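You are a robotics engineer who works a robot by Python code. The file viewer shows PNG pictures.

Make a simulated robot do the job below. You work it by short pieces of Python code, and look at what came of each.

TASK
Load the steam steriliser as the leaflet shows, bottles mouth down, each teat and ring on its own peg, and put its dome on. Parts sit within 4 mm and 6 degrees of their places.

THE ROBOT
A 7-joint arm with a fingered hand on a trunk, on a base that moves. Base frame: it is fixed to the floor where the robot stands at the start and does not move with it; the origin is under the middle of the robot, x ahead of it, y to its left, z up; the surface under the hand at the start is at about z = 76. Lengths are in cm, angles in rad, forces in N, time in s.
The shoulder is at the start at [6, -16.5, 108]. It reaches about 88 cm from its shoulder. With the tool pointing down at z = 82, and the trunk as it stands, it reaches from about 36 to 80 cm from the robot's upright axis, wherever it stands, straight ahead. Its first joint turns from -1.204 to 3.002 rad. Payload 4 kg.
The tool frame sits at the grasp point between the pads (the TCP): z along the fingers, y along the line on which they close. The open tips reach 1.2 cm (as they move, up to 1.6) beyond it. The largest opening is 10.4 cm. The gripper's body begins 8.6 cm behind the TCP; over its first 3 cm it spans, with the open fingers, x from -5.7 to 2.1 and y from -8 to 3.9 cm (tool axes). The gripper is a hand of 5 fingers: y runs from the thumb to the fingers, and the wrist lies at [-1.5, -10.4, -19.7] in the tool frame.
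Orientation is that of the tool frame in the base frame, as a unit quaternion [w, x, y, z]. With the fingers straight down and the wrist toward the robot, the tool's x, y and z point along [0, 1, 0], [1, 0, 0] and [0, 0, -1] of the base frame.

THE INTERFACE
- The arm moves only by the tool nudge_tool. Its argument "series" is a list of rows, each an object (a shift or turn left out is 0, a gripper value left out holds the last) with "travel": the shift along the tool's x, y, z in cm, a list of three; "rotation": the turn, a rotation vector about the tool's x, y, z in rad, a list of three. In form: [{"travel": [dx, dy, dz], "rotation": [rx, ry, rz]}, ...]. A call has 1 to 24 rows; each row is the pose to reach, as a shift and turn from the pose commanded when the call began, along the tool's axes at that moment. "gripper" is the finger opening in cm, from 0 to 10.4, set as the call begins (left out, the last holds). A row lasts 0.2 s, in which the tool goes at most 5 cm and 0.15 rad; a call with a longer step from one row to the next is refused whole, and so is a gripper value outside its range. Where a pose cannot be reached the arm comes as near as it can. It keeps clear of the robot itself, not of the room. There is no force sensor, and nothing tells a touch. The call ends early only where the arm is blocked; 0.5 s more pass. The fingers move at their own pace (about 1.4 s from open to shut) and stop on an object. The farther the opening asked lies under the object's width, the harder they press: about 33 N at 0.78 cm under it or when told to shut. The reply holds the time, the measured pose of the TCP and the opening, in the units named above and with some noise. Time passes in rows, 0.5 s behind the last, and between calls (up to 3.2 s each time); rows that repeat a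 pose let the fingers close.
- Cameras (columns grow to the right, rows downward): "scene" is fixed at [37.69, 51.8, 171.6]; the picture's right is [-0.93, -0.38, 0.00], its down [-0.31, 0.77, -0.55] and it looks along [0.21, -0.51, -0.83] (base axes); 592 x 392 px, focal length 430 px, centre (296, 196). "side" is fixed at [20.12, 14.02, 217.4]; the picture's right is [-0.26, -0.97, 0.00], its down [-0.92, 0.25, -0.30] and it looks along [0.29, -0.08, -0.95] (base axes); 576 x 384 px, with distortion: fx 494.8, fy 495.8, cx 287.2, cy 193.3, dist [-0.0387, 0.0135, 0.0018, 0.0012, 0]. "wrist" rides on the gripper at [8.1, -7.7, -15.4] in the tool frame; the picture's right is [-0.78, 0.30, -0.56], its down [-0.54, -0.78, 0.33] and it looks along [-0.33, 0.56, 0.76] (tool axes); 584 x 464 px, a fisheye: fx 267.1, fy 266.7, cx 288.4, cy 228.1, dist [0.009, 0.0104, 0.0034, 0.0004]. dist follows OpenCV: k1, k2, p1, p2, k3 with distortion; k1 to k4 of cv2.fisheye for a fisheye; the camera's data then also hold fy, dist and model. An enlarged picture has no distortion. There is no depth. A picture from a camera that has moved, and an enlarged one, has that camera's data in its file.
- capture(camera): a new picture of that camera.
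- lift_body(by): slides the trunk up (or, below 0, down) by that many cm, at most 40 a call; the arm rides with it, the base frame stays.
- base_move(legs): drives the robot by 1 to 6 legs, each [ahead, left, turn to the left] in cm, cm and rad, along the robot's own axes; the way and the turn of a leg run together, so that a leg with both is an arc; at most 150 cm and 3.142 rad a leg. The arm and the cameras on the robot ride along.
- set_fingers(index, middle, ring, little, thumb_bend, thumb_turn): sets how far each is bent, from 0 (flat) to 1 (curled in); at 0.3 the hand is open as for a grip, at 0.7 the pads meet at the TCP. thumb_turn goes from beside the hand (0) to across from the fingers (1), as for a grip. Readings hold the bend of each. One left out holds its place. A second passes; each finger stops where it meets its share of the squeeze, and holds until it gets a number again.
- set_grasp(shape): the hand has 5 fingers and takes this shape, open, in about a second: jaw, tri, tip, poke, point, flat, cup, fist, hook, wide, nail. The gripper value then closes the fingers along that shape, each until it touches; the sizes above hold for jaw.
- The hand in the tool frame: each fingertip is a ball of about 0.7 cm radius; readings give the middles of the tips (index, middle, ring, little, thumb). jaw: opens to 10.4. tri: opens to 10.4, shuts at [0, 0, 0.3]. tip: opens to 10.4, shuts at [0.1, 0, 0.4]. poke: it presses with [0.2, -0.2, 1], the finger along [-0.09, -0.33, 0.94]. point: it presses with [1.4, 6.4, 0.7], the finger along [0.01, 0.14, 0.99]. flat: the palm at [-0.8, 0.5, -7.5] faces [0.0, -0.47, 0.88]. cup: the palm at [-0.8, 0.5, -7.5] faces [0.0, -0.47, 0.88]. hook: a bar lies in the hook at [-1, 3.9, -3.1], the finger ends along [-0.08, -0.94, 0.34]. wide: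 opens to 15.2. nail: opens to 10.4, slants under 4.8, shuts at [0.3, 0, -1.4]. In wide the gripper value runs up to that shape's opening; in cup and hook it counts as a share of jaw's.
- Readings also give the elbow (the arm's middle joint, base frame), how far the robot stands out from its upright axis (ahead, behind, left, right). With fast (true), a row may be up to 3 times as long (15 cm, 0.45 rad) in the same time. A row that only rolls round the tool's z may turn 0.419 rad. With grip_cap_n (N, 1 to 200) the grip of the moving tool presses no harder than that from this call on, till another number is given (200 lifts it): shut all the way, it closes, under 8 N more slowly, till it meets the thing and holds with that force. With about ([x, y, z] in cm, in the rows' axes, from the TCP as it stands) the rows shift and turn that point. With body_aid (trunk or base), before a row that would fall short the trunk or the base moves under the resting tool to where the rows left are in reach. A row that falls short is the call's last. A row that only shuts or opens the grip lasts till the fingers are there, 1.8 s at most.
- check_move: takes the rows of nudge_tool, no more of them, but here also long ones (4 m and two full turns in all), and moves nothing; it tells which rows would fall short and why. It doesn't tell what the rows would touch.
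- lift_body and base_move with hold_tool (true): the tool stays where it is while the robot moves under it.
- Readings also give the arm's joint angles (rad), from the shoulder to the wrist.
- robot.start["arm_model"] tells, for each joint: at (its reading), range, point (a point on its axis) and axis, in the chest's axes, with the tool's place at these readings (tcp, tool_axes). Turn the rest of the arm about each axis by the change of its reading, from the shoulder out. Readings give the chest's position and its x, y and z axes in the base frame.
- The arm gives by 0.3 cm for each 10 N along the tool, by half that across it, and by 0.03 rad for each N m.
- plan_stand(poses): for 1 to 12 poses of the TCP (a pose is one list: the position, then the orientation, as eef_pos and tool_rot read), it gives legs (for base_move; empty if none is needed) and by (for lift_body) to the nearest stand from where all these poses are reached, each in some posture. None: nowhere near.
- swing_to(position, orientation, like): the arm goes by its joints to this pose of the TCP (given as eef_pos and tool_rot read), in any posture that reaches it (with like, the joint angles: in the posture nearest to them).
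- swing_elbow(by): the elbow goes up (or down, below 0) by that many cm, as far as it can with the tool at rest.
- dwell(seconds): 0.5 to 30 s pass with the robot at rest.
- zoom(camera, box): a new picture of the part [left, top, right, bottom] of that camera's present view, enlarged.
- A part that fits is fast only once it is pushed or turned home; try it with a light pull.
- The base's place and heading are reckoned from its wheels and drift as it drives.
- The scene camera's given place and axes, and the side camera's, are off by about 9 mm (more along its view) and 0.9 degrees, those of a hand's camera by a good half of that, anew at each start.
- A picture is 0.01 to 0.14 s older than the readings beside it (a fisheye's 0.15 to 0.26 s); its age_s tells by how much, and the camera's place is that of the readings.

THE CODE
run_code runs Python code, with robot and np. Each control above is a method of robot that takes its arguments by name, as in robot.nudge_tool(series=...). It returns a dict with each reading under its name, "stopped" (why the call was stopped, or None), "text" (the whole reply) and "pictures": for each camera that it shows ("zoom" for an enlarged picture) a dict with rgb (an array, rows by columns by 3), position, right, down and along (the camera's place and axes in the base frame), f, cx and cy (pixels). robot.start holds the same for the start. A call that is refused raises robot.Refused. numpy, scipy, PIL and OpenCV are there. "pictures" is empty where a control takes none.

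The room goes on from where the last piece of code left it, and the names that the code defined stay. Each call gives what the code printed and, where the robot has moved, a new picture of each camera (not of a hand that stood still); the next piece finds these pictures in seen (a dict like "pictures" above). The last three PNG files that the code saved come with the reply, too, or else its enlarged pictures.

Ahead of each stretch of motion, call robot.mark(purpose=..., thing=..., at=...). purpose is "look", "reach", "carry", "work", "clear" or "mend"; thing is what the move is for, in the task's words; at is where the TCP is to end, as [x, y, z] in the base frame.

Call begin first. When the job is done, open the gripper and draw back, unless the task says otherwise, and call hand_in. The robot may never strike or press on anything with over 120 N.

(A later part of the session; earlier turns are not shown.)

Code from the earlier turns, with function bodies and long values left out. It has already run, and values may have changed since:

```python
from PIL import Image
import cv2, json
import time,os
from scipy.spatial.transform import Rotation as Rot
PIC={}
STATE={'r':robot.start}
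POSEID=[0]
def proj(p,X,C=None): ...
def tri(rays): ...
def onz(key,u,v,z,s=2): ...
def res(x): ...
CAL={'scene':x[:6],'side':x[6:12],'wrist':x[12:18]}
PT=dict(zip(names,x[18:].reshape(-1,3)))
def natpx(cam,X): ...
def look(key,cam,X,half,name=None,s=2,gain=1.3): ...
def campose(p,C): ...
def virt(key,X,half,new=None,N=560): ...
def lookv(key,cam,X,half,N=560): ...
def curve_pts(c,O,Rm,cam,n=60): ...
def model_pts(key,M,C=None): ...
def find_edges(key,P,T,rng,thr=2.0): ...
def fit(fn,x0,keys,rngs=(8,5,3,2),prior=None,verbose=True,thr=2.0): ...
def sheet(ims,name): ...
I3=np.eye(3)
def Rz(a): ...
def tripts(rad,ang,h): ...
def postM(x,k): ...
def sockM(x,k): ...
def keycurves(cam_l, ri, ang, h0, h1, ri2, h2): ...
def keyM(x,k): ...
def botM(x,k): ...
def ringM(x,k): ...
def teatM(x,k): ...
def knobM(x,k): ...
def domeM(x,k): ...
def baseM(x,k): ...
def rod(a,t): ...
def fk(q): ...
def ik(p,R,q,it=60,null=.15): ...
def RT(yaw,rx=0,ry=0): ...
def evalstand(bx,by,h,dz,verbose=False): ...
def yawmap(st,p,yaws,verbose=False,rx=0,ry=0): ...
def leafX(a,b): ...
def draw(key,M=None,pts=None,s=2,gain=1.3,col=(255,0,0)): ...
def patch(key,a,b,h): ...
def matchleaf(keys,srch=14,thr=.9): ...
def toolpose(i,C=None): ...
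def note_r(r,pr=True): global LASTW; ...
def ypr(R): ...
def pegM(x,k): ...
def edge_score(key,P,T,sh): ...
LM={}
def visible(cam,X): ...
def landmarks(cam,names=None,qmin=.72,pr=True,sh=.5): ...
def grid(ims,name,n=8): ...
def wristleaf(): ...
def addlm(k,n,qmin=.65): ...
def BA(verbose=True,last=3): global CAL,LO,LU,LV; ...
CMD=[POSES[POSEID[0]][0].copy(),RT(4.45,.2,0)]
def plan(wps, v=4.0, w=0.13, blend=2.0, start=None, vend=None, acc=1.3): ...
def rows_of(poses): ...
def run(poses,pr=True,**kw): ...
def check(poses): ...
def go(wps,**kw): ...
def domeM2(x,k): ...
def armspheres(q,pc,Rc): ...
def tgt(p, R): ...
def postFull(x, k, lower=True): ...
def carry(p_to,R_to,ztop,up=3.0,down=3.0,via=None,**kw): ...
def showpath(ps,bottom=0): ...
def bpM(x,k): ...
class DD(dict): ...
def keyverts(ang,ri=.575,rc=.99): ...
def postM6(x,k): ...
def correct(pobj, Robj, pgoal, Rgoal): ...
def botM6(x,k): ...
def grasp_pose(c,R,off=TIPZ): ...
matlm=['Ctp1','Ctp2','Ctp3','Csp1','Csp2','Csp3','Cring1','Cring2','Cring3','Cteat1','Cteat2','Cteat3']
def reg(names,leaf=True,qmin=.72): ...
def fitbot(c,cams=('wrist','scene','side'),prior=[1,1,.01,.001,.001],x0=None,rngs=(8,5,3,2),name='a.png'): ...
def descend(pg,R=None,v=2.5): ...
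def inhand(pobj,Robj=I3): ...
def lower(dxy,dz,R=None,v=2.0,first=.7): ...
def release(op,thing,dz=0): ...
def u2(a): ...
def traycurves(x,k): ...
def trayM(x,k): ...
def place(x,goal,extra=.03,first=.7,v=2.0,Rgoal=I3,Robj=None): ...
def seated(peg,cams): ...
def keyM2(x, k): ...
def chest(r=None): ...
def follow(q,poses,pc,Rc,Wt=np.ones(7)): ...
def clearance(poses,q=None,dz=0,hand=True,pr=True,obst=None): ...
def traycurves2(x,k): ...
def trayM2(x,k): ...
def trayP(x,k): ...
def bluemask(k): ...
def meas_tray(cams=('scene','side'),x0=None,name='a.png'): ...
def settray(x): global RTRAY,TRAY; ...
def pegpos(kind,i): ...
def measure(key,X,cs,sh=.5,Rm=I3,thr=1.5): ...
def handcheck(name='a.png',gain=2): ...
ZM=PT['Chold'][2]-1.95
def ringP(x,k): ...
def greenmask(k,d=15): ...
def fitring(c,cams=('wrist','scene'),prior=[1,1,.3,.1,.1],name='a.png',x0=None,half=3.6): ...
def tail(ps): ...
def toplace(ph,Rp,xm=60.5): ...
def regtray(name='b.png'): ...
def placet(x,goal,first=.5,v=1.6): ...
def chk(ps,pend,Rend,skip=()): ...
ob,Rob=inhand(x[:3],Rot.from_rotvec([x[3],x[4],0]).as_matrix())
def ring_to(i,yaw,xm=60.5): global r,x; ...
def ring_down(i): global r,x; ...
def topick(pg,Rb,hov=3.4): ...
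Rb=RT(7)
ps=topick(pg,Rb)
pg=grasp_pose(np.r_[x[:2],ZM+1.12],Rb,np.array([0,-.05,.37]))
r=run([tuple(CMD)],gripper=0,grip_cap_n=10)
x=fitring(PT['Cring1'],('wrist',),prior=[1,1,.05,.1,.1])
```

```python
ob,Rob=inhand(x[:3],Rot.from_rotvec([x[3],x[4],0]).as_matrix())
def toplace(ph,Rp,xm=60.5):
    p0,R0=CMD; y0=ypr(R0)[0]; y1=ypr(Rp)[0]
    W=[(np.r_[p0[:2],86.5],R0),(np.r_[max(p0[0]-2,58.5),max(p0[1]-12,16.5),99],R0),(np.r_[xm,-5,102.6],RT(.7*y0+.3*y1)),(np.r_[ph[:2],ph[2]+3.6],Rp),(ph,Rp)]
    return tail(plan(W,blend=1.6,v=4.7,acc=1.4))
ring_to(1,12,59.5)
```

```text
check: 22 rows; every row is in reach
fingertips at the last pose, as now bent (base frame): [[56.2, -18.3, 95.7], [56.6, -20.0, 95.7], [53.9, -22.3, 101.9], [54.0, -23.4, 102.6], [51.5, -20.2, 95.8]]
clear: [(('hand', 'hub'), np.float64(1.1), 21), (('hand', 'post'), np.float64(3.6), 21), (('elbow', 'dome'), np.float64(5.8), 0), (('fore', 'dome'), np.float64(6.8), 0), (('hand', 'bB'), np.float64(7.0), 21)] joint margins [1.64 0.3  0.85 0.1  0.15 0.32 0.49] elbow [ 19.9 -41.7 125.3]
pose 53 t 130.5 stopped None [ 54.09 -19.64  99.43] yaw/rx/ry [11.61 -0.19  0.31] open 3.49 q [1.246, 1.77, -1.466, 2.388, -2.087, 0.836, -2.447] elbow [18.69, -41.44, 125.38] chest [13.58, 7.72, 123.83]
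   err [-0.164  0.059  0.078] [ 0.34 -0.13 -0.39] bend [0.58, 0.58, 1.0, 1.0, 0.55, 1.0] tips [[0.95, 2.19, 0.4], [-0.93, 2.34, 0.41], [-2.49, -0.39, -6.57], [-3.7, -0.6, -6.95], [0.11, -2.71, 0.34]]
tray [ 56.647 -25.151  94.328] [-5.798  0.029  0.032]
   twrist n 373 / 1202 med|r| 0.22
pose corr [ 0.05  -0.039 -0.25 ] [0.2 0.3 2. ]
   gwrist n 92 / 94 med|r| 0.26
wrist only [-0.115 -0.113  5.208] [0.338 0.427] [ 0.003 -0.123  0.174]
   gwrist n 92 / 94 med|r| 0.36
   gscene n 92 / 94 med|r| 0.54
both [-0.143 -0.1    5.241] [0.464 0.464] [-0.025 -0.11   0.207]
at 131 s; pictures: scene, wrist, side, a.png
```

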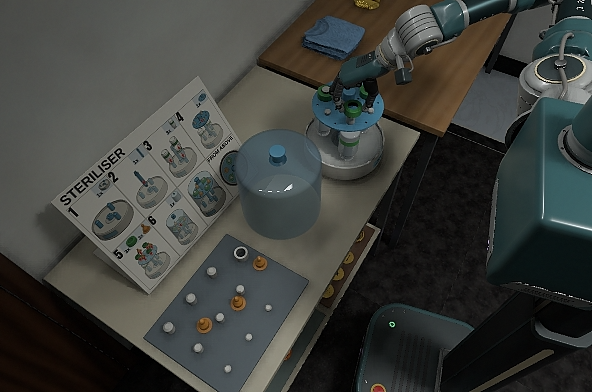

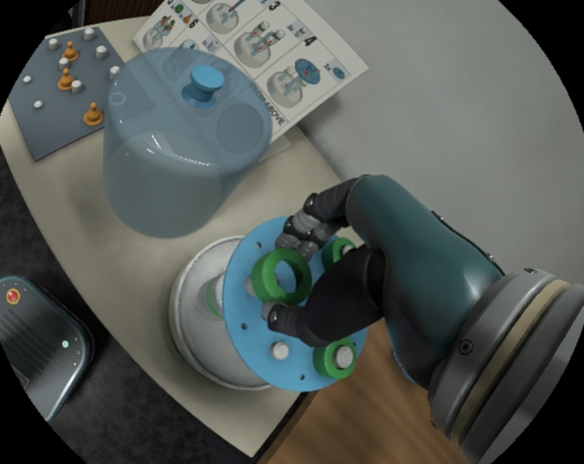

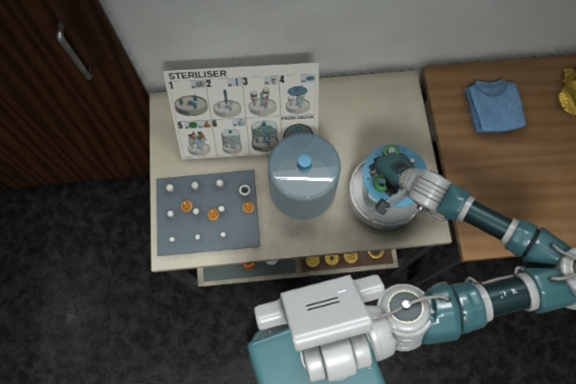

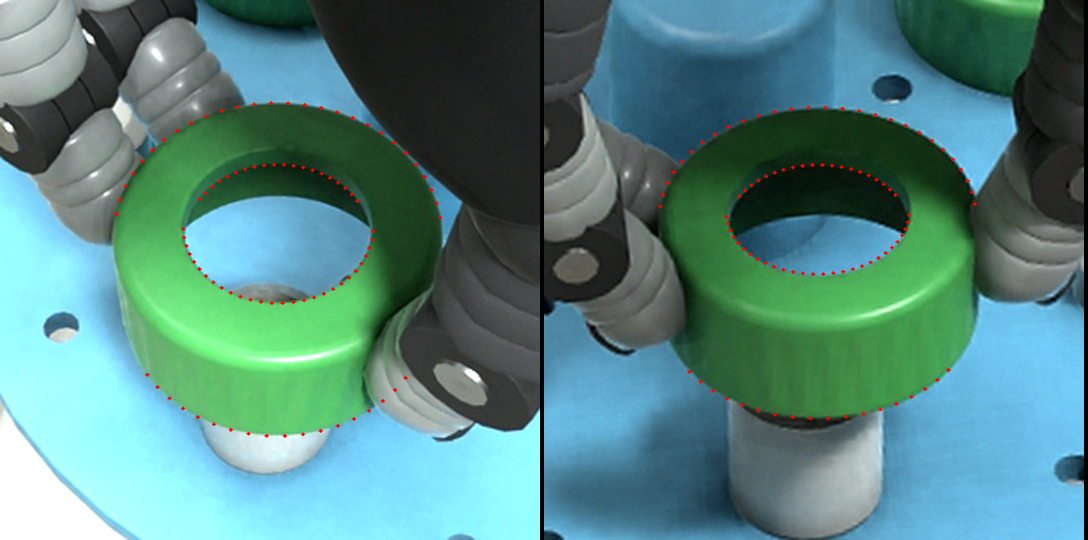

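```python
ring_down(1)
ks=[k for k in PIC if k.endswith('_Cteat1') and k.startswith('wr')]
el=lambda k:np.degrees(np.arctan2(*(lambda d:(d[2],np.hypot(d[0],d[1])))(campose(PIC[k],CAL)[0]-PT['Cteat1'])))
print([(k,round(el(k))) for k in ks])
ims=[]
for k in('wr40_Cteat1','wr46_Cteat1','wr40_Cteat2'):
    c=PT[k.split('_')[1]]; im=draw(k,s=2.6,gain=1.3)
    for h in np.arange(0,4.01,.5):
        uv=proj(PIC[k],np.r_[c[:2],ZM+h])*2.6; cv2.line(im,(int(uv[0])-6,int(uv[1])),(int(uv[0])+6,int(uv[1])),(0,0,255),1); cv2.putText(im,'%.1f'%h,(int(uv[0])+90,int(uv[1])+4),0,.45,(255,255,255),1)
    ims.append(im); print(k,'px/cm',2.6*PIC[k]['f']/np.linalg.norm(campose(PIC[k],CAL)[0]-c-[0,0,2]))
sheet(ims,'b.png')
```

```text
pose 54 t 132.4 stopped None [ 54.08 -19.64  96.1 ] yaw/rx/ry [11.93 -0.22 -0.27] open 3.49 q [1.19, 1.731, -1.539, 2.361, -2.244, 0.766, -2.363] elbow [20.44, -41.74, 125.25] chest [13.58, 7.72, 123.83]
   err [-0.32  -0.037  0.149] [ 0.22  0.16 -0.07] bend [0.58, 0.58, 1.0, 1.0, 0.55, 1.0] tips [[0.95, 2.19, 0.4], [-0.93, 2.34, 0.41], [-2.49, -0.39, -6.57], [-3.7, -0.6, -6.95], [0.11, -2.71, 0.34]]
tray [ 56.645 -25.15   94.327] [-5.809  0.097  0.072]
   twrist n 313 / 1202 med|r| 0.25
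pose corr [-0.1    0.035  0.001] [4.4 2.7 0.8]
   gwrist n 76 / 94 med|r| 0.26
   gscene n 67 / 94 med|r| 0.2
both [ 0.059 -0.053  1.935] [-0.126  0.41 ] tip heights [1.378 1.368 1.428]
[('wr1_Cteat1', 67), ('wr3_Cteat1', 67), ('wr11_Cteat1', 73), ('wr17_Cteat1', 80), ('wr23_Cteat1', 70), ('wr38_Cteat1', 47), ('wr40_Cteat1', 41), ('wr44_Cteat1', 47), ('wr46_Cteat1', 42), ('wr50_Cteat1', 50), ('wr52_Cteat1', 45)]
wr40_Cteat1 px/cm 108.35362145481463
wr46_Cteat1 px/cm 108.34382922155399
wr40_Cteat2 px/cm 110.85570355677352
at 132 s; pictures: scene, wrist, side, a.png, b.png
```

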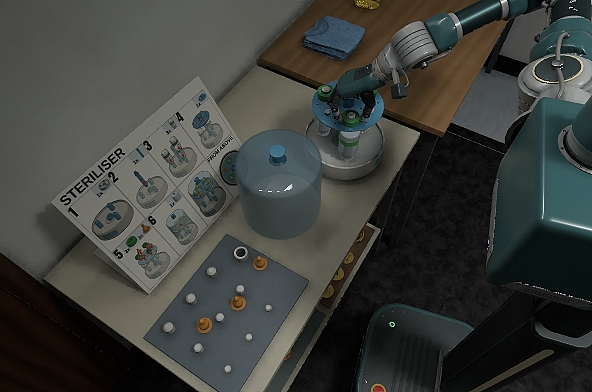

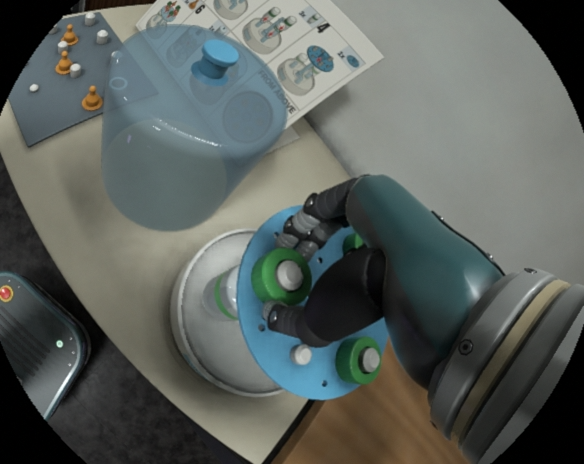

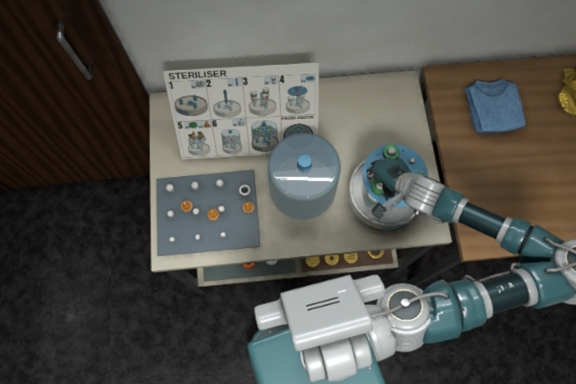

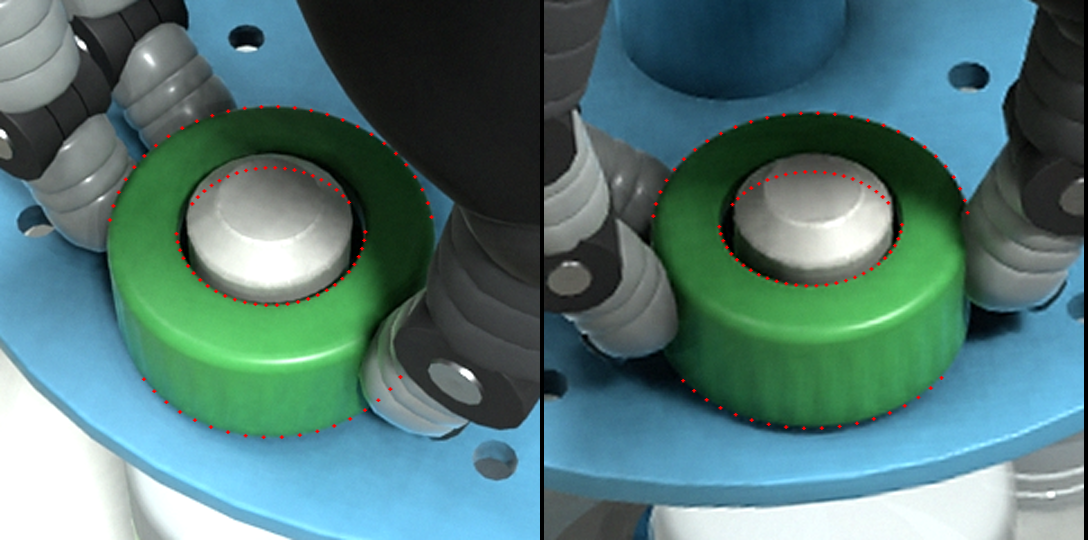

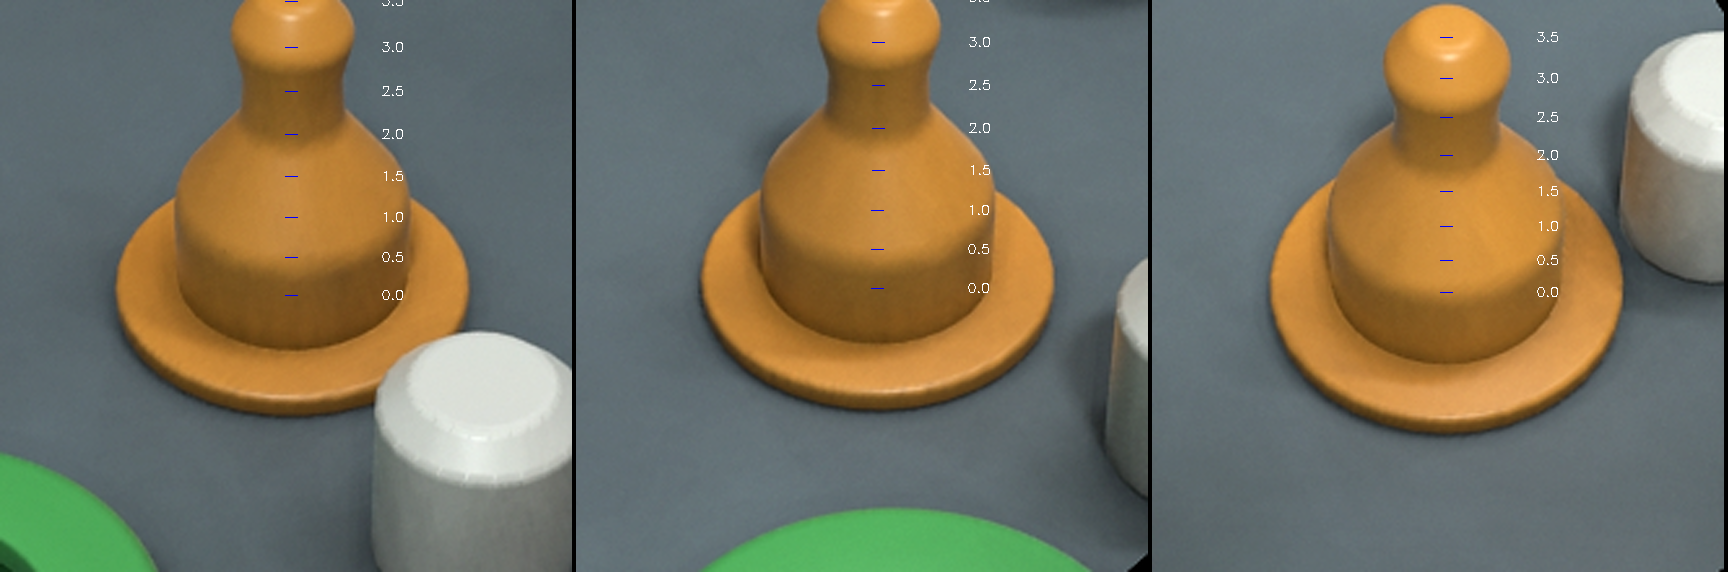

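```python
r=release(5.0,'ring'); assert r['opening']>4.6
st=(13.7,7.9,.077,15.7); yaws=range(-110,31,10)
print(' '*12,' '.join('%8d'%y for y in yaws))
for n,p in(('t3',[63.3,14.95,78.1]),('t3up',[62,15,100]),('mid',[60,-6,102.5]),('S1',[50.67,-24.55,95.9]),('S1up',[50.67,-24.55,102]),('S0',[60.15,-20.3,95.9]),('S2',[59.1,-30.65,95.9]),('t1',[68.4,32.7,78.1]),('t2',[63.8,25.5,78.1])):
    print(n.ljust(12),yawmap(st,p,yaws))
lookv('q','scene',pegpos('T',1)+[0,0,1],4,N=300); Image.fromarray(draw('q',ringP(np.r_[pegpos('T',1)+[0,0,1.76],0,0],0),s=1.2)).save('b.png')
```

```text
released: opening 4.93 t 134.0
                 -110     -100      -90      -80      -70      -60      -50      -40      -30      -20      -10        0       10       20       30
t3            0.26(6)  0.28(6)  0.30(6)  0.33(6)  0.36(6)  0.40(6)  0.44(6)  0.49(3)  0.48(3)  0.40(5)  0.31(5)  0.22(5)  0.15(5)  0.12(5)  0.15(5)
t3up          0.22(6)  0.24(6)  0.27(6)  0.30(6)  0.33(6)  0.36(6)  0.39(6)  0.42(6)  0.45(6)  0.48(6)  0.50(4)  0.47(4)  0.44(4)  0.44(4)  0.44(4)
mid           0.23(6)  0.24(6)  0.25(6)  0.27(6)  0.28(6)  0.29(6)  0.29(4)  0.24(4)  0.20(4)  0.17(4)  0.15(4)  0.16(4)  0.17(4)  0.20(4)  0.24(4)
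S1            0.08(6)  0.08(6)  0.09(6)  0.13(6)  0.10(4)  0.06(4)  0.04(4)  0.03(4)  0.03(4)  0.05(4)  0.08(4)  0.12(4)  0.17(4)  0.23(4) -9.00(7)
S1up         -0.09(6) -0.27(6) -0.25(6)  0.02(6)  0.06(4)  0.02(4) -0.05(4) -0.86(4) -0.66(4)  0.01(4)  0.04(4)  0.08(4)  0.13(4) -0.76(7) -9.00(7)
S0            0.19(6)  0.20(6)  0.20(6)  0.22(6)  0.25(6)  0.30(6)  0.30(4)  0.27(4)  0.26(4)  0.26(4)  0.27(4)  0.30(4)  0.34(4)  0.27(7) -2.54(7)
S2            0.15(6)  0.17(6)  0.21(6)  0.28(6)  0.37(6)  0.40(4)  0.38(4)  0.37(4)  0.37(4)  0.39(4)  0.43(4)  0.47(4)  0.14(7) -8.96(7) -9.00(7)
t1           -9.00(2) -9.00(2) -9.00(2) -9.00(2) -9.00(2) -9.00(2) -9.00(2) -9.00(2) -2.01(2)  0.06(2)  0.13(2)  0.19(2)  0.24(2)  0.29(2)  0.34(2)
t2           -9.00(2) -9.00(2) -8.12(2) -0.71(2)  0.06(2)  0.11(2)  0.16(2)  0.21(2)  0.26(2)  0.30(2)  0.35(2)  0.37(5)  0.31(5)  0.26(5)  0.24(5)
at 134 s; pictures: scene, wrist, side, b.png
```

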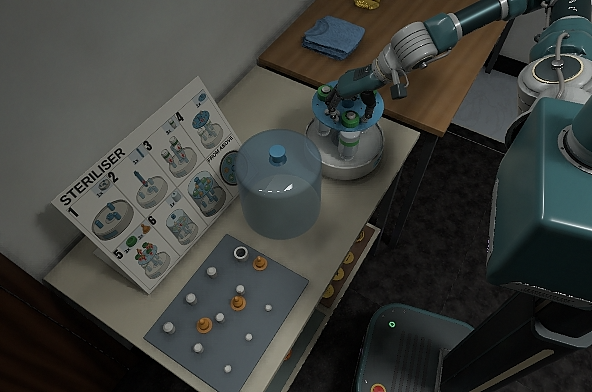

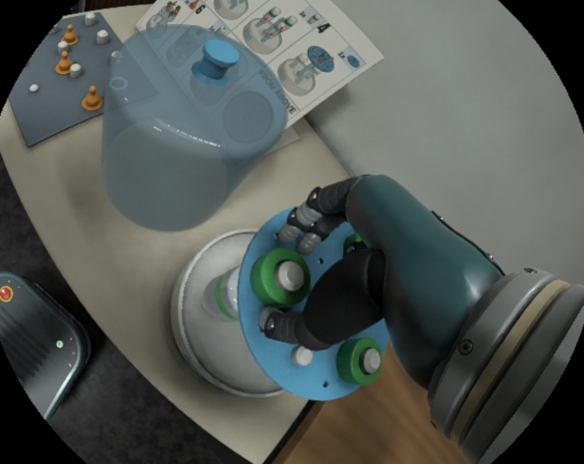

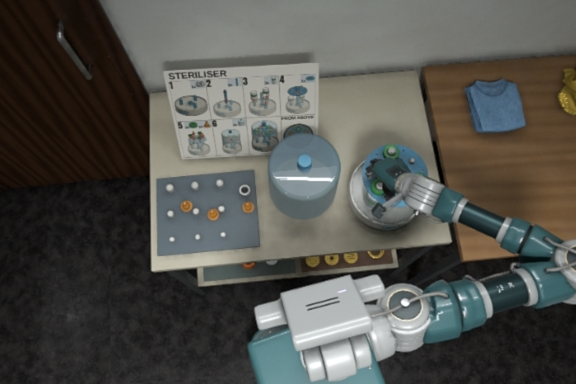

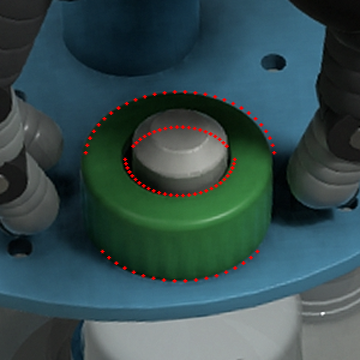

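```python
def teatP(x,k):
    R=Rot.from_rotvec([x[3],x[4],0]).as_matrix(); O=np.array(x[:3]); cam=campose(PIC[k],CAL)[0]
    # bulb as a ball: its outline is a circle facing the camera
    B=O+R@[0,0,TB[0]]; a=cam-B; a/=np.linalg.norm(a); e2=np.cross([0,0,1.],a); e2/=np.linalg.norm(e2); Rb_=np.stack([np.cross(e2,a),e2,a],1)
    return [(O,R,[('circ',1.70,TB[2],(60,135)),('circ',1.70,TB[2],(-135,-60)),('circ',1.69,TB[3],(-55,55)),('circ',1.135,TB[4],(-80,80)),('sil',.47,2.4,2.7)]),
            (B,I3,[('seg',Rb_@(TB[1]*np.r_[u2(t-.1),0]),Rb_@(TB[1]*np.r_[u2(t+.1),0]),2) for t in np.radians([55,70,85,100,115,245,260,275,290,305])])]
TB=np.array([3.17,.55,.2,.05,.3])
def fnTB(x,k):
    global TB
    TB=x[2:]; return teatP(np.r_[x[:2],ZM,0,0],k)
ks=['wr40_Cteat2','wr38_Cteat2','wr11_Cteat2','wr3_Cteat2','sc1_Cteat2']
xx=fit(fnTB,np.r_[PT['Cteat2'][:2],TB],ks,rngs=(4,3,2),prior=[1,1,.3,.1,.2,.2,.2]); TB=xx[2:].copy(); print(xx)
def orangemask(k,d=13):
    a=PIC[k]['rgb'].astype(float); m=((a[...,0]>1.8*a[...,2])&(a[...,0]>1.2*a[...,1])&(a[...,0]>22)).astype(np.uint8)
    return cv2.dilate(cv2.morphologyEx(m,cv2.MORPH_OPEN,np.ones((5,5))),np.ones((d,d)))>0
def fitteat(c,cams=('wrist','scene'),prior=[1,1,.3,.1,.1],name='a.png',x0=None,half=3.6,rngs=(12,9,6,4,2.5)):
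    ks=[]
    for cm in cams: k='g'+cm; lookv(k,cm,np.array(c)+[0,0,1.2],half,N=300); PIC[k]['mask']=orangemask(k); ks.append(k)
    x=fit(teatP,np.r_[c,0,0] if x0 is None else x0,ks,rngs=rngs,thr=.8,prior=prior)
    sheet([draw(k,teatP(x,k),s=1.8,gain=1.8) for k in ks],name); return x
def teat_hover(n,yaw):
    global r,x,Rb,pg
    Rb=RT(yaw); pg=grasp_pose(np.r_[PT[n][:2],ZM+1.15],Rb,np.array([0,0,.37]))
    ps=topick(pg,Rb,3.8); chk(ps,pg,Rb)
    robot.mark(purpose='reach',thing='teat',at=pg.tolist())
    r=run(ps); reg(matlm,qmin=.8)
    x=fitteat(np.r_[PT[n][:2],ZM],('wrist',),prior=[1,1,.01,.001,.001]); print(x[:2]-PT[n][:2]); clearance([tuple(CMD),(pg,Rb)])
teat_hover('Cteat2',24)
```

```text
wr40_Cteat2 n 115 / 116 med|r| 0.32
   wr38_Cteat2 n 116 / 116 med|r| 0.26
   wr11_Cteat2 n 116 / 116 med|r| 0.41
   wr3_Cteat2 n 103 / 116 med|r| 0.27
   sc1_Cteat2 n 108 / 116 med|r| 0.43
[63.795 25.421  3.197  0.53   0.232  0.21   0.351]
check: 19 rows; every row is in reach
fingertips at the last pose, as now bent (base frame): [[66.2, 27.6, 77.8], [66.9, 26.0, 77.8], [64.1, 22.9, 83.9], [64.4, 21.8, 84.5], [60.6, 24.1, 77.8]]
clear: [(('hand', 'hub'), np.float64(2.0), 0), (('fore', 'dome'), np.float64(2.9), 18), (('hand', 'tray'), np.float64(2.9), 0), (('elbow', 'tray'), np.float64(3.9), 18), (('hand', 'post'), np.float64(4.8), 0)] joint margins [1.66 0.6  0.91 0.13 0.12 0.65 0.54] elbow [ 49.3 -10.8 105.8]
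pose 56 t 137.8 stopped None [63.61 25.54 81.99] yaw/rx/ry [23.83 -0.19  0.13] open 4.93 q [1.061, 0.232, -1.621, 1.602, -2.698, 1.164, -1.887] elbow [50.24, -11.23, 107.23] chest [13.83, 8.12, 123.65]
   err [-0.185  0.118  0.122] [ 0.19 -0.12 -0.17] bend [0.51, 0.51, 0.95, 0.97, 0.5, 1.0] tips [[0.92, 3.2, 0.37], [-0.88, 3.19, 0.43], [-2.47, -0.78, -5.48], [-3.69, -0.75, -6.2], [-0.02, -3.23, 0.26]]
leaf 23
reg 8 [-0.006  0.034  0.009] [1.8 0.1 0.8]
   gwrist n 116 / 116 med|r| 0.36
[-0.    -0.004]
clear: [(('fore', 'dome'), np.float64(2.8), 1), (('elbow', 'tray'), np.float64(3.7), 1), (('elbow', 'dome'), np.float64(6.5), 1), (('fore', 'knob'), np.float64(7.1), 1), (('elbow', 'bB'), np.float64(7.5), 1)] joint margins [1.9  0.62 0.92 0.92 0.12 0.85 1.1 ] elbow [ 49.5 -10.8 105.6]
at 138 s; pictures: scene, wrist, side, a.png
```

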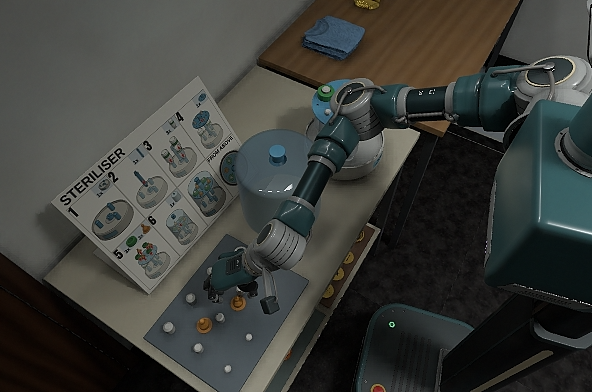

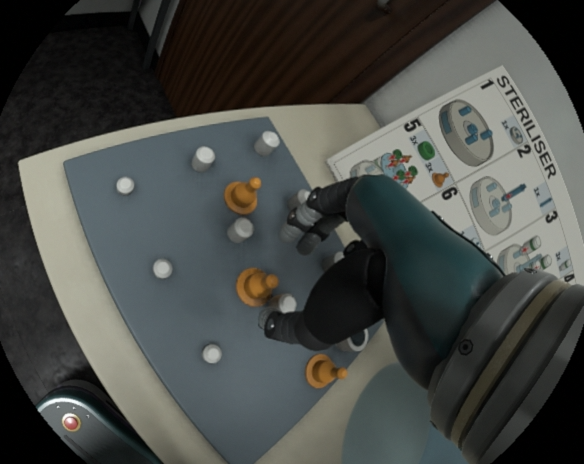

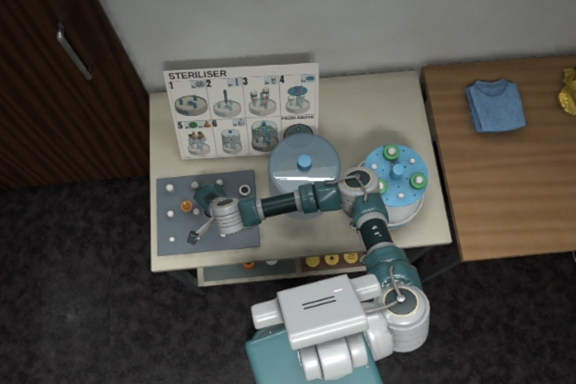

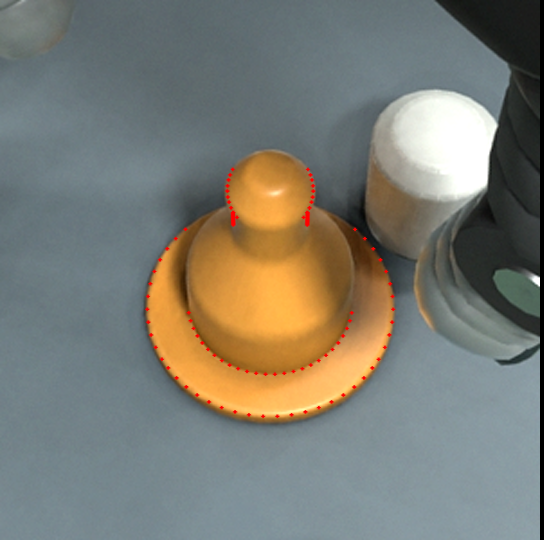

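```python
def tipsw():
    pa,Ra=toolpose(POSEID[0]); return np.array(STATE['r']['fingertips'])[[0,1,4]]@Ra.T+pa
def teat_grip(n):
    global r,x,pg,ob
    pg=grasp_pose(np.r_[x[:2],ZM+1.15],Rb,np.array([0,0,.37])); pa,Ra=toolpose(POSEID[0])
    r=run(tail(plan([(pg-(pa-CMD[0]),CMD[1])],v=1.6,acc=.8)),gripper=3.7)
    reg([m for m in matlm if m!=n],qmin=.8); h=tipsw()[:,2]-ZM; print('tip heights',h,'teat in hand',inhand(np.r_[x[:2],ZM])[0])
    assert .95<h.min() and h.max()<1.42
    r=run([tuple(CMD)],gripper=0,grip_cap_n=8)
    LM.pop(n); matlm.remove(n); reg(matlm,qmin=.8)
    x=fitteat(np.r_[x[:2],ZM],('wrist',),prior=[1,1,.1,.1,.1]); ob=inhand(x[:3])[0]; print(x[:3]-np.r_[PT[n][:2],ZM],np.degrees(x[3:]),ob,'tip heights',tipsw()[:,2]-ZM)
teat_grip('Cteat2')
```

```text
pose 57 t 139.4 stopped None [63.93 25.37 77.97] yaw/rx/ry [23.83 -0.19  0.13] open 3.73 q [1.011, 0.216, -1.655, 1.513, -2.751, 1.084, -1.871] elbow [49.48, -10.75, 105.75] chest [13.83, 8.13, 123.65]
   err [-0.059  0.109  0.034] [ 0.19 -0.12 -0.17] bend [0.56, 0.56, 0.95, 0.97, 0.55, 1.0] tips [[0.86, 2.63, 0.39], [-0.92, 2.6, 0.41], [-2.47, -0.78, -5.48], [-3.69, -0.75, -6.2], [-0.05, -2.69, 0.39]]
leaf 28
reg 7 [-0.005  0.033 -0.121] [1.2 1.8 0. ]
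tip heights [0.92  0.893 0.905] teat in hand [ 0.056 -0.115  1.301]
Traceback (most recent call last):
  File "code73", line 13, in <module>
    teat_grip('Cteat2')
    ~~~~~~~~~^^^^^^^^^^
  File "code73", line 9, in teat_grip
    assert .95<h.min() and h.max()<1.42
           ^^^^^^^^^^^^^^^^^^^^^^^^^^^^
AssertionError
at 139 s; pictures: scene, wrist, side, 727_zoom.png, 728_zoom.png, 729_zoom.png
```

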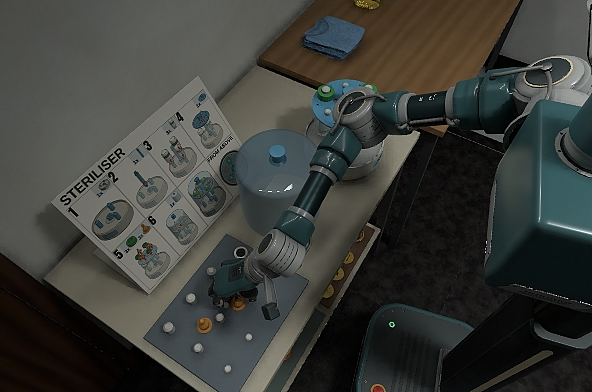

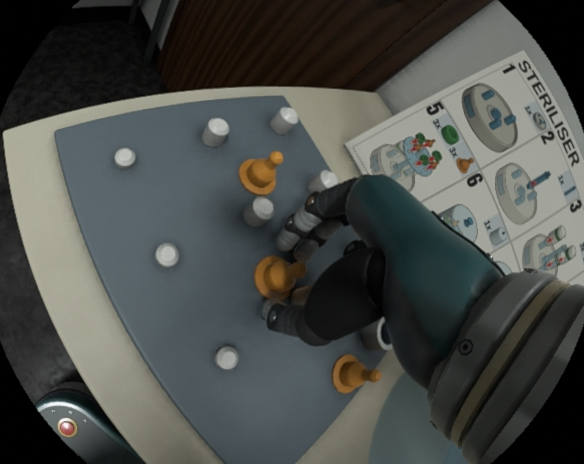

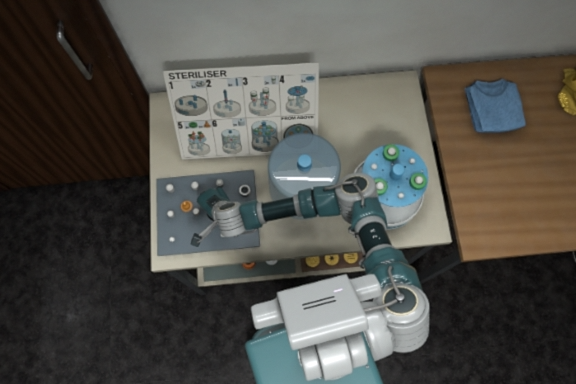

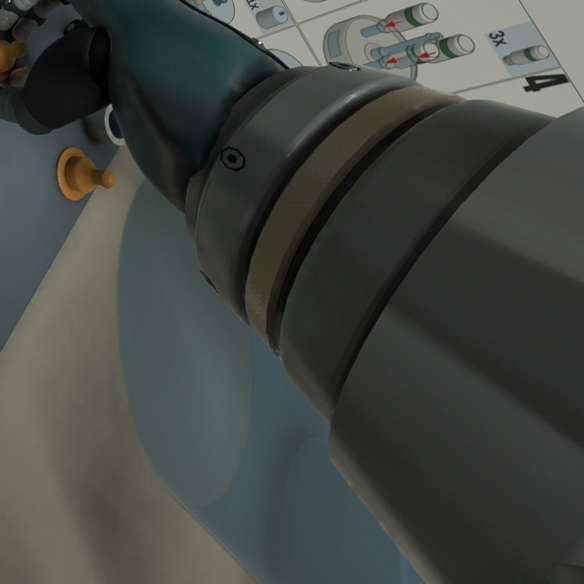

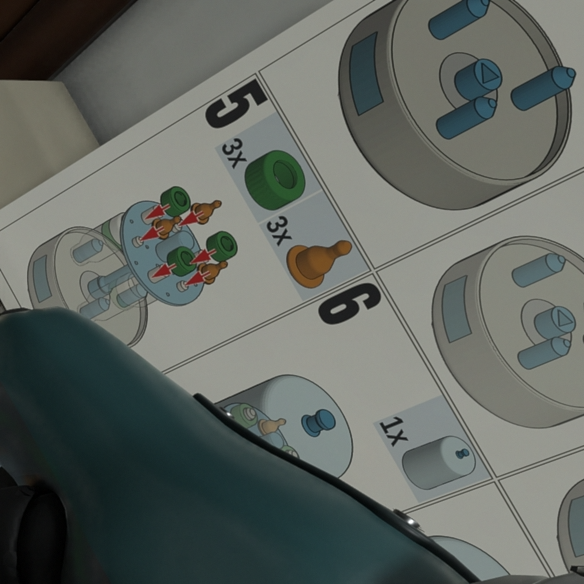

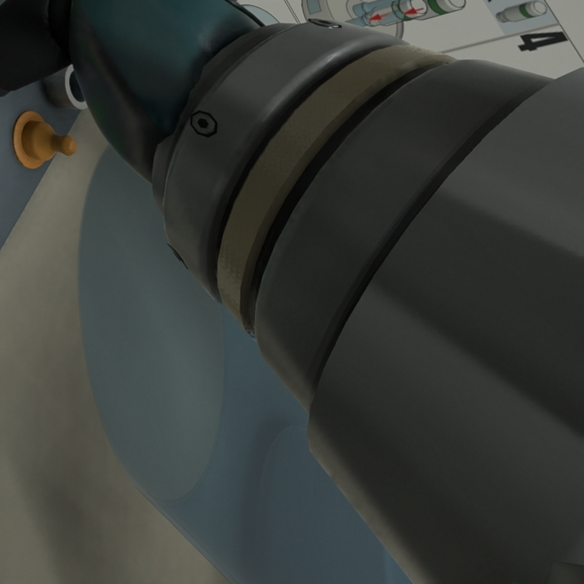

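```python
def teat_close(n,dz):
    global r,x,ob
    p=CMD[0]+[0,0,dz]
    r=run([(p,CMD[1])]*(1 if dz==0 else 7),gripper=0,grip_cap_n=8)
    LM.pop(n); matlm.remove(n); reg(matlm,qmin=.8)
    x=fitteat(np.r_[x[:2],ZM],('wrist',),prior=[1,1,.1,.1,.1]); ob=inhand(x[:3])[0]; print(x[:3]-np.r_[PT[n][:2],ZM],np.degrees(x[3:]),ob,'tip heights',tipsw()[:,2]-ZM)
teat_close('Cteat2',.27)
```

```text
pose 58 t 141.3 stopped None [63.91 25.33 78.42] yaw/rx/ry [23.83 -0.23  0.28] open 1.34 q [1.016, 0.216, -1.651, 1.52, -2.744, 1.091, -1.874] elbow [49.66, -10.99, 105.81] chest [13.8, 8.11, 123.65]
   err [-0.079  0.069  0.214] [ 0.35 -0.09 -0.17] bend [0.65, 0.67, 0.98, 1.0, 0.63, 1.0] tips [[0.94, 1.29, 0.36], [-0.9, 1.25, 0.4], [-2.47, -0.68, -6.04], [-3.56, -0.74, -6.65], [-0.05, -1.68, 0.29]]
leaf 28
reg 7 [0.024 0.147 0.013] [ 0.2  0.2 -0. ]
   gwrist n 85 / 116 med|r| 0.45
[ 0.056 -0.013 -0.058] [-1.624 -1.741] [-0.067 -0.112  1.942] tip heights [1.535 1.485 1.588]
at 141 s; pictures: scene, wrist, side, a.png
```

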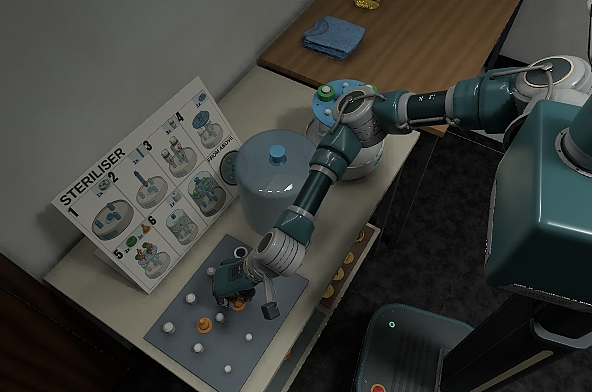

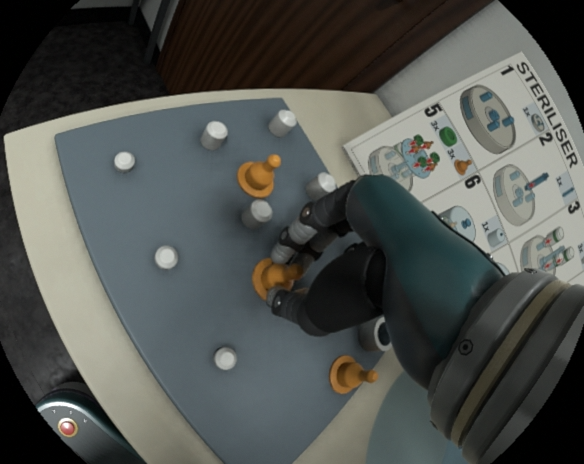

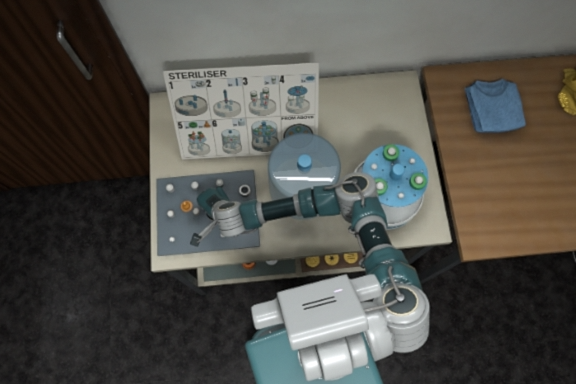

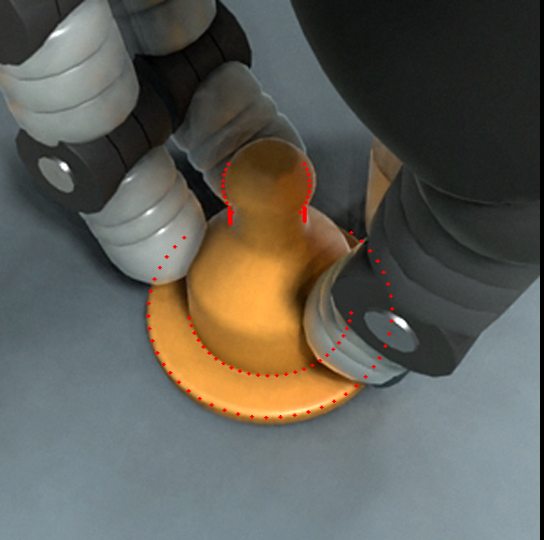

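```python
robot.mark(purpose='mend',thing='teat',at=(CMD[0]+[0,0,-.15]).tolist())
r=run([(CMD[0]+[0,0,-.15],CMD[1])]*4,gripper=2.9)
reg(matlm,qmin=.8); print('tip heights',tipsw()[:,2]-ZM)
x=fitteat(np.r_[x[:2],ZM],('wrist',),prior=[1,1,.02,.01,.01]); print(inhand(x[:3])[0])
```

```text
pose 59 t 142.7 stopped None [63.84 25.29 78.09] yaw/rx/ry [23.83 -0.19  0.13] open 2.87 q [1.014, 0.216, -1.655, 1.518, -2.749, 1.087, -1.871] elbow [49.54, -11.37, 105.77] chest [13.83, 8.13, 123.65]
   err [-0.149  0.029  0.034] [ 0.19 -0.12 -0.17] bend [0.58, 0.59, 0.96, 0.97, 0.59, 1.0] tips [[0.96, 2.2, 0.37], [-0.9, 2.24, 0.38], [-2.52, -0.62, -5.53], [-3.73, -0.77, -6.35], [-0.08, -2.28, 0.34]]
leaf 28
reg 7 [ 0.004 -0.012 -0.109] [-0.2  0.5 -0.6]
tip heights [1.072 1.058 1.087]
   gwrist n 109 / 116 med|r| 0.32
[0.124 0.019 1.434]
at 143 s; pictures: scene, wrist, side, a.png
```

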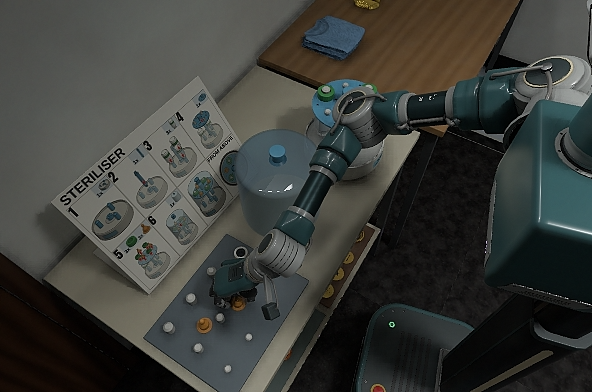

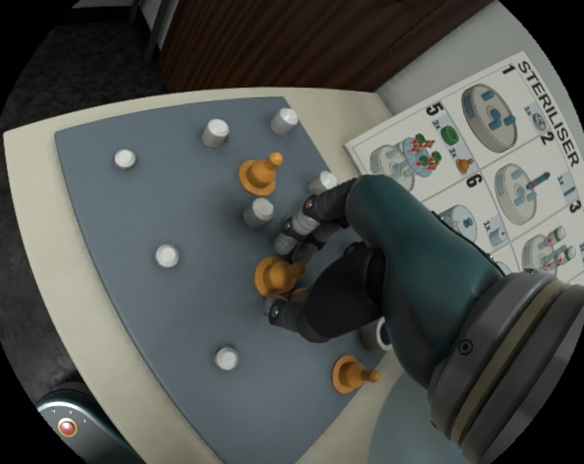

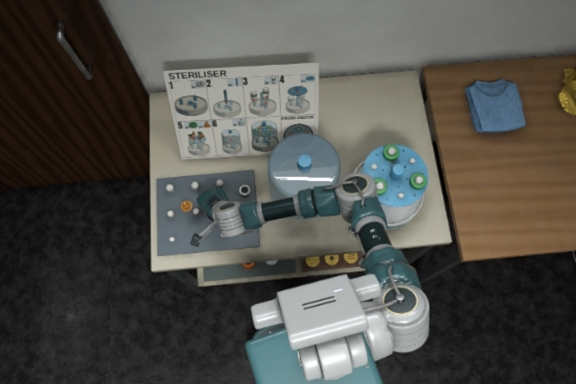

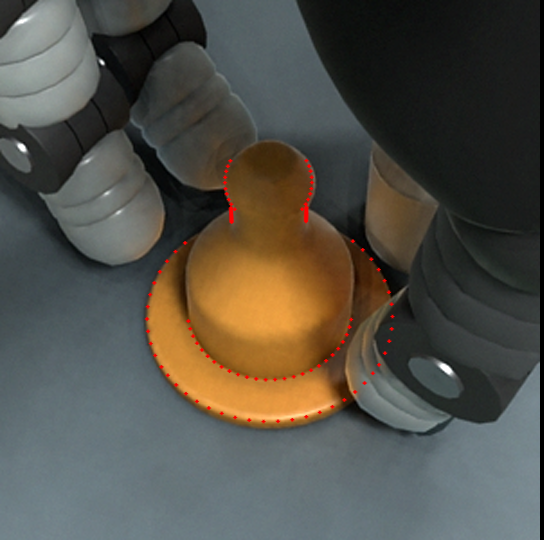

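```python
def teat_close(n=None):
    global r,x,ob
    r=run([tuple(CMD)],gripper=0,grip_cap_n=7); x0=x.copy()
    if n: LM.pop(n); matlm.remove(n)
    reg(matlm,qmin=.8)
    x=fitteat(np.r_[x[:2],ZM],('wrist',),prior=[1,1,.1,.1,.1]); ob=inhand(x[:3])[0]; print(x[:3]-x0[:3],np.degrees(x[3:]),ob,'tip heights',tipsw()[:,2]-ZM)
teat_close()
```

```text
pose 60 t 143.8 stopped None [63.86 25.28 78.11] yaw/rx/ry [23.83 -0.19  0.13] open 1.42 q [1.014, 0.216, -1.655, 1.518, -2.749, 1.087, -1.871] elbow [49.36, -10.96, 105.93] chest [13.83, 8.13, 123.65]
   err [-0.129  0.019  0.054] [ 0.19 -0.12 -0.17] bend [0.64, 0.66, 0.95, 0.97, 0.64, 1.0] tips [[0.93, 1.32, 0.38], [-0.91, 1.18, 0.29], [-2.52, -0.62, -5.53], [-3.69, -0.82, -6.32], [0.07, -1.77, 0.33]]
leaf 28
reg 7 [ 0.014 -0.004 -0.088] [ 0.2  0.5 -0.5]
   gwrist n 93 / 116 med|r| 0.35
[-0.113 -0.043 -0.031] [-0.536 -0.711] [ 0.144 -0.129  1.506] tip heights [1.101 1.186 1.14 ]
at 144 s; pictures: scene, wrist, side, a.png
```

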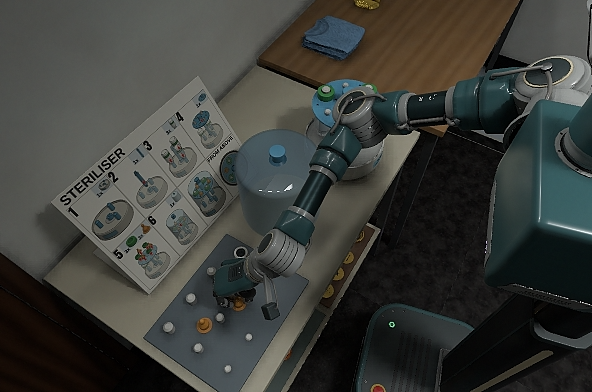

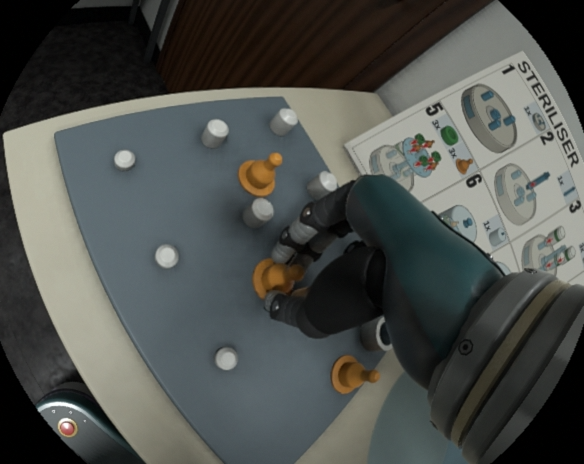

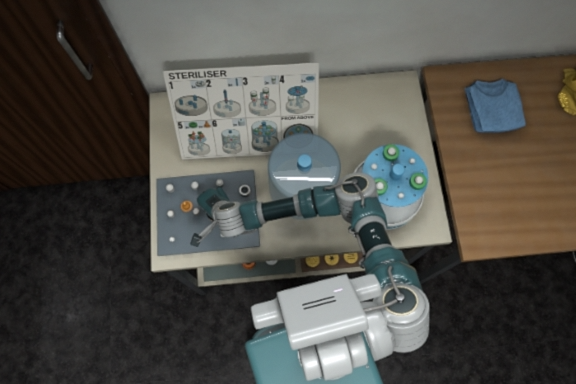

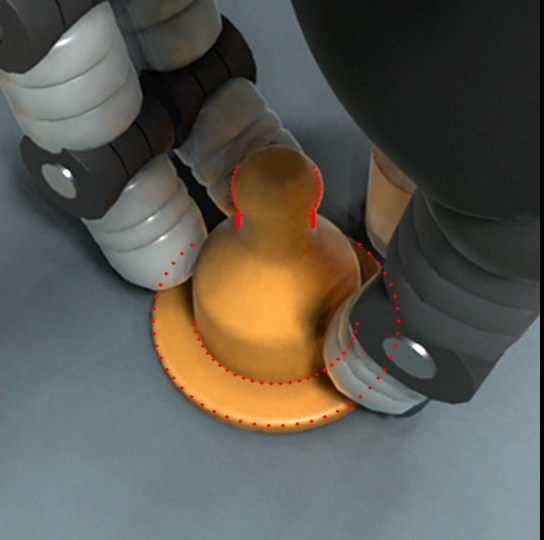

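```python
def toplace(ph,Rp,xm=60.5,via=None):
    p0,R0=CMD; y0=ypr(R0)[0]; y1=ypr(Rp)[0]
    W=[(np.r_[p0[:2],86.5],R0),(np.r_[max(p0[0]-2,58.5),max(p0[1]-12,17),99.5],R0),(np.r_[xm,-3,102.8],RT(.6*y0+.4*y1))]+(via or [])+[(np.r_[ph[:2],102.3],Rp),(ph,Rp)]
    return tail(plan(W,blend=1.3,v=4.6,acc=1.3))
def teat_to(i,yaw,xm=61,ps=None):
    global x,r
    Rp=RT(yaw); ph=pegpos('S',i)+[0,0,1.9]-Rp@ob
    ps=ps or toplace(ph,Rp,xm); chk(ps,ph-[0,0,1.9],Rp,skip=('tray',)); showpath(ps[-8:],1.5)
    robot.mark(purpose='carry',thing='teat',at=(ph-[0,0,1.9]).tolist())
    r=run(ps); regtray('z.png'); os.remove('z.png')
    pa,Ra=toolpose(POSEID[0]); c=pa+Ra@ob
    x=fitteat(c,('wrist',),prior=[1,1,.1,.1,.1]); print('wrist only',x[:3]-pegpos('S',i),np.degrees(x[3:]),x[:3]-c)
    x=fitteat(c,('wrist','scene'),x0=x); print('both',x[:3]-pegpos('S',i),np.degrees(x[3:]),x[:3]-c)
teat_to(0,8)
```

```text
check: 21 rows; every row is in reach
fingertips at the last pose, as now bent (base frame): [[61.3, -19.3, 95.5], [61.6, -21.1, 95.6], [59.8, -23.0, 101.5], [59.8, -24.1, 102.2], [58.4, -20.6, 95.6]]
clear: [(('hand', 'hub'), np.float64(1.3), 20), (('fore', 'dome'), np.float64(3.5), 0), (('hand', 'post'), np.float64(3.6), 20), (('hand', 'bB'), np.float64(6.6), 20), (('elbow', 'dome'), np.float64(6.8), 0)] joint margins [1.64 0.63 0.92 0.21 0.14 0.6  0.55] elbow [ 24.9 -41.5 123.3]
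[ 60.7 -11.6 102.6] 12.84 dome dist 10.4 bottom 101.1
[ 60.5 -15.9 102.4] 10.49 dome dist 14.3 bottom 100.9
[ 60.4 -19.3 102.2] 8.63 dome dist 17.6 bottom 100.7
[ 60.3 -20.4 100.1] 8.01 dome dist 18.7 bottom 98.6
[ 60.3 -20.4  98.5] 8.0 dome dist 18.7 bottom 97.0
[ 60.3 -20.4  97.9] 8.0 dome dist 18.7 bottom 96.4
[ 60.3 -20.4  97.8] 8.0 dome dist 18.7 bottom 96.3
[ 60.3 -20.4  97.7] 8.0 dome dist 18.7 bottom 96.2
pose 61 t 148.1 stopped None [ 60.24 -20.37  97.78] yaw/rx/ry [ 8.03 -0.15 -0.17] open 1.33 q [1.127, 1.593, -1.347, 2.206, -2.135, 0.871, -2.384] elbow [24.82, -41.56, 123.97] chest [13.68, 7.68, 123.88]
   err [-0.067  0.035  0.043] [-0.15 -0.17  0.03] bend [0.64, 0.67, 1.0, 1.0, 0.63, 1.0] tips [[0.84, 1.33, 0.44], [-0.9, 1.09, 0.38], [-2.68, -0.48, -6.61], [-3.75, -0.58, -7.04], [0.07, -1.71, 0.3]]
tray [ 56.658 -25.169  94.313] [-5.802  0.044 -0.048]
   twrist n 593 / 1202 med|r| 0.25
pose corr [ 0.013  0.063 -0.075] [ 1.2 -0.8 -0.2]
   gwrist n 88 / 116 med|r| 0.32
wrist only [0.049 0.129 1.957] [-0.582 -3.826] [0.11  0.016 0.078]
   gwrist n 92 / 116 med|r| 0.81
   gscene n 90 / 116 med|r| 0.22
both [0.087 0.125 1.723] [ 0.874 -2.331] [ 0.148  0.012 -0.156]
at 148 s; pictures: scene, wrist, side, a.png
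```

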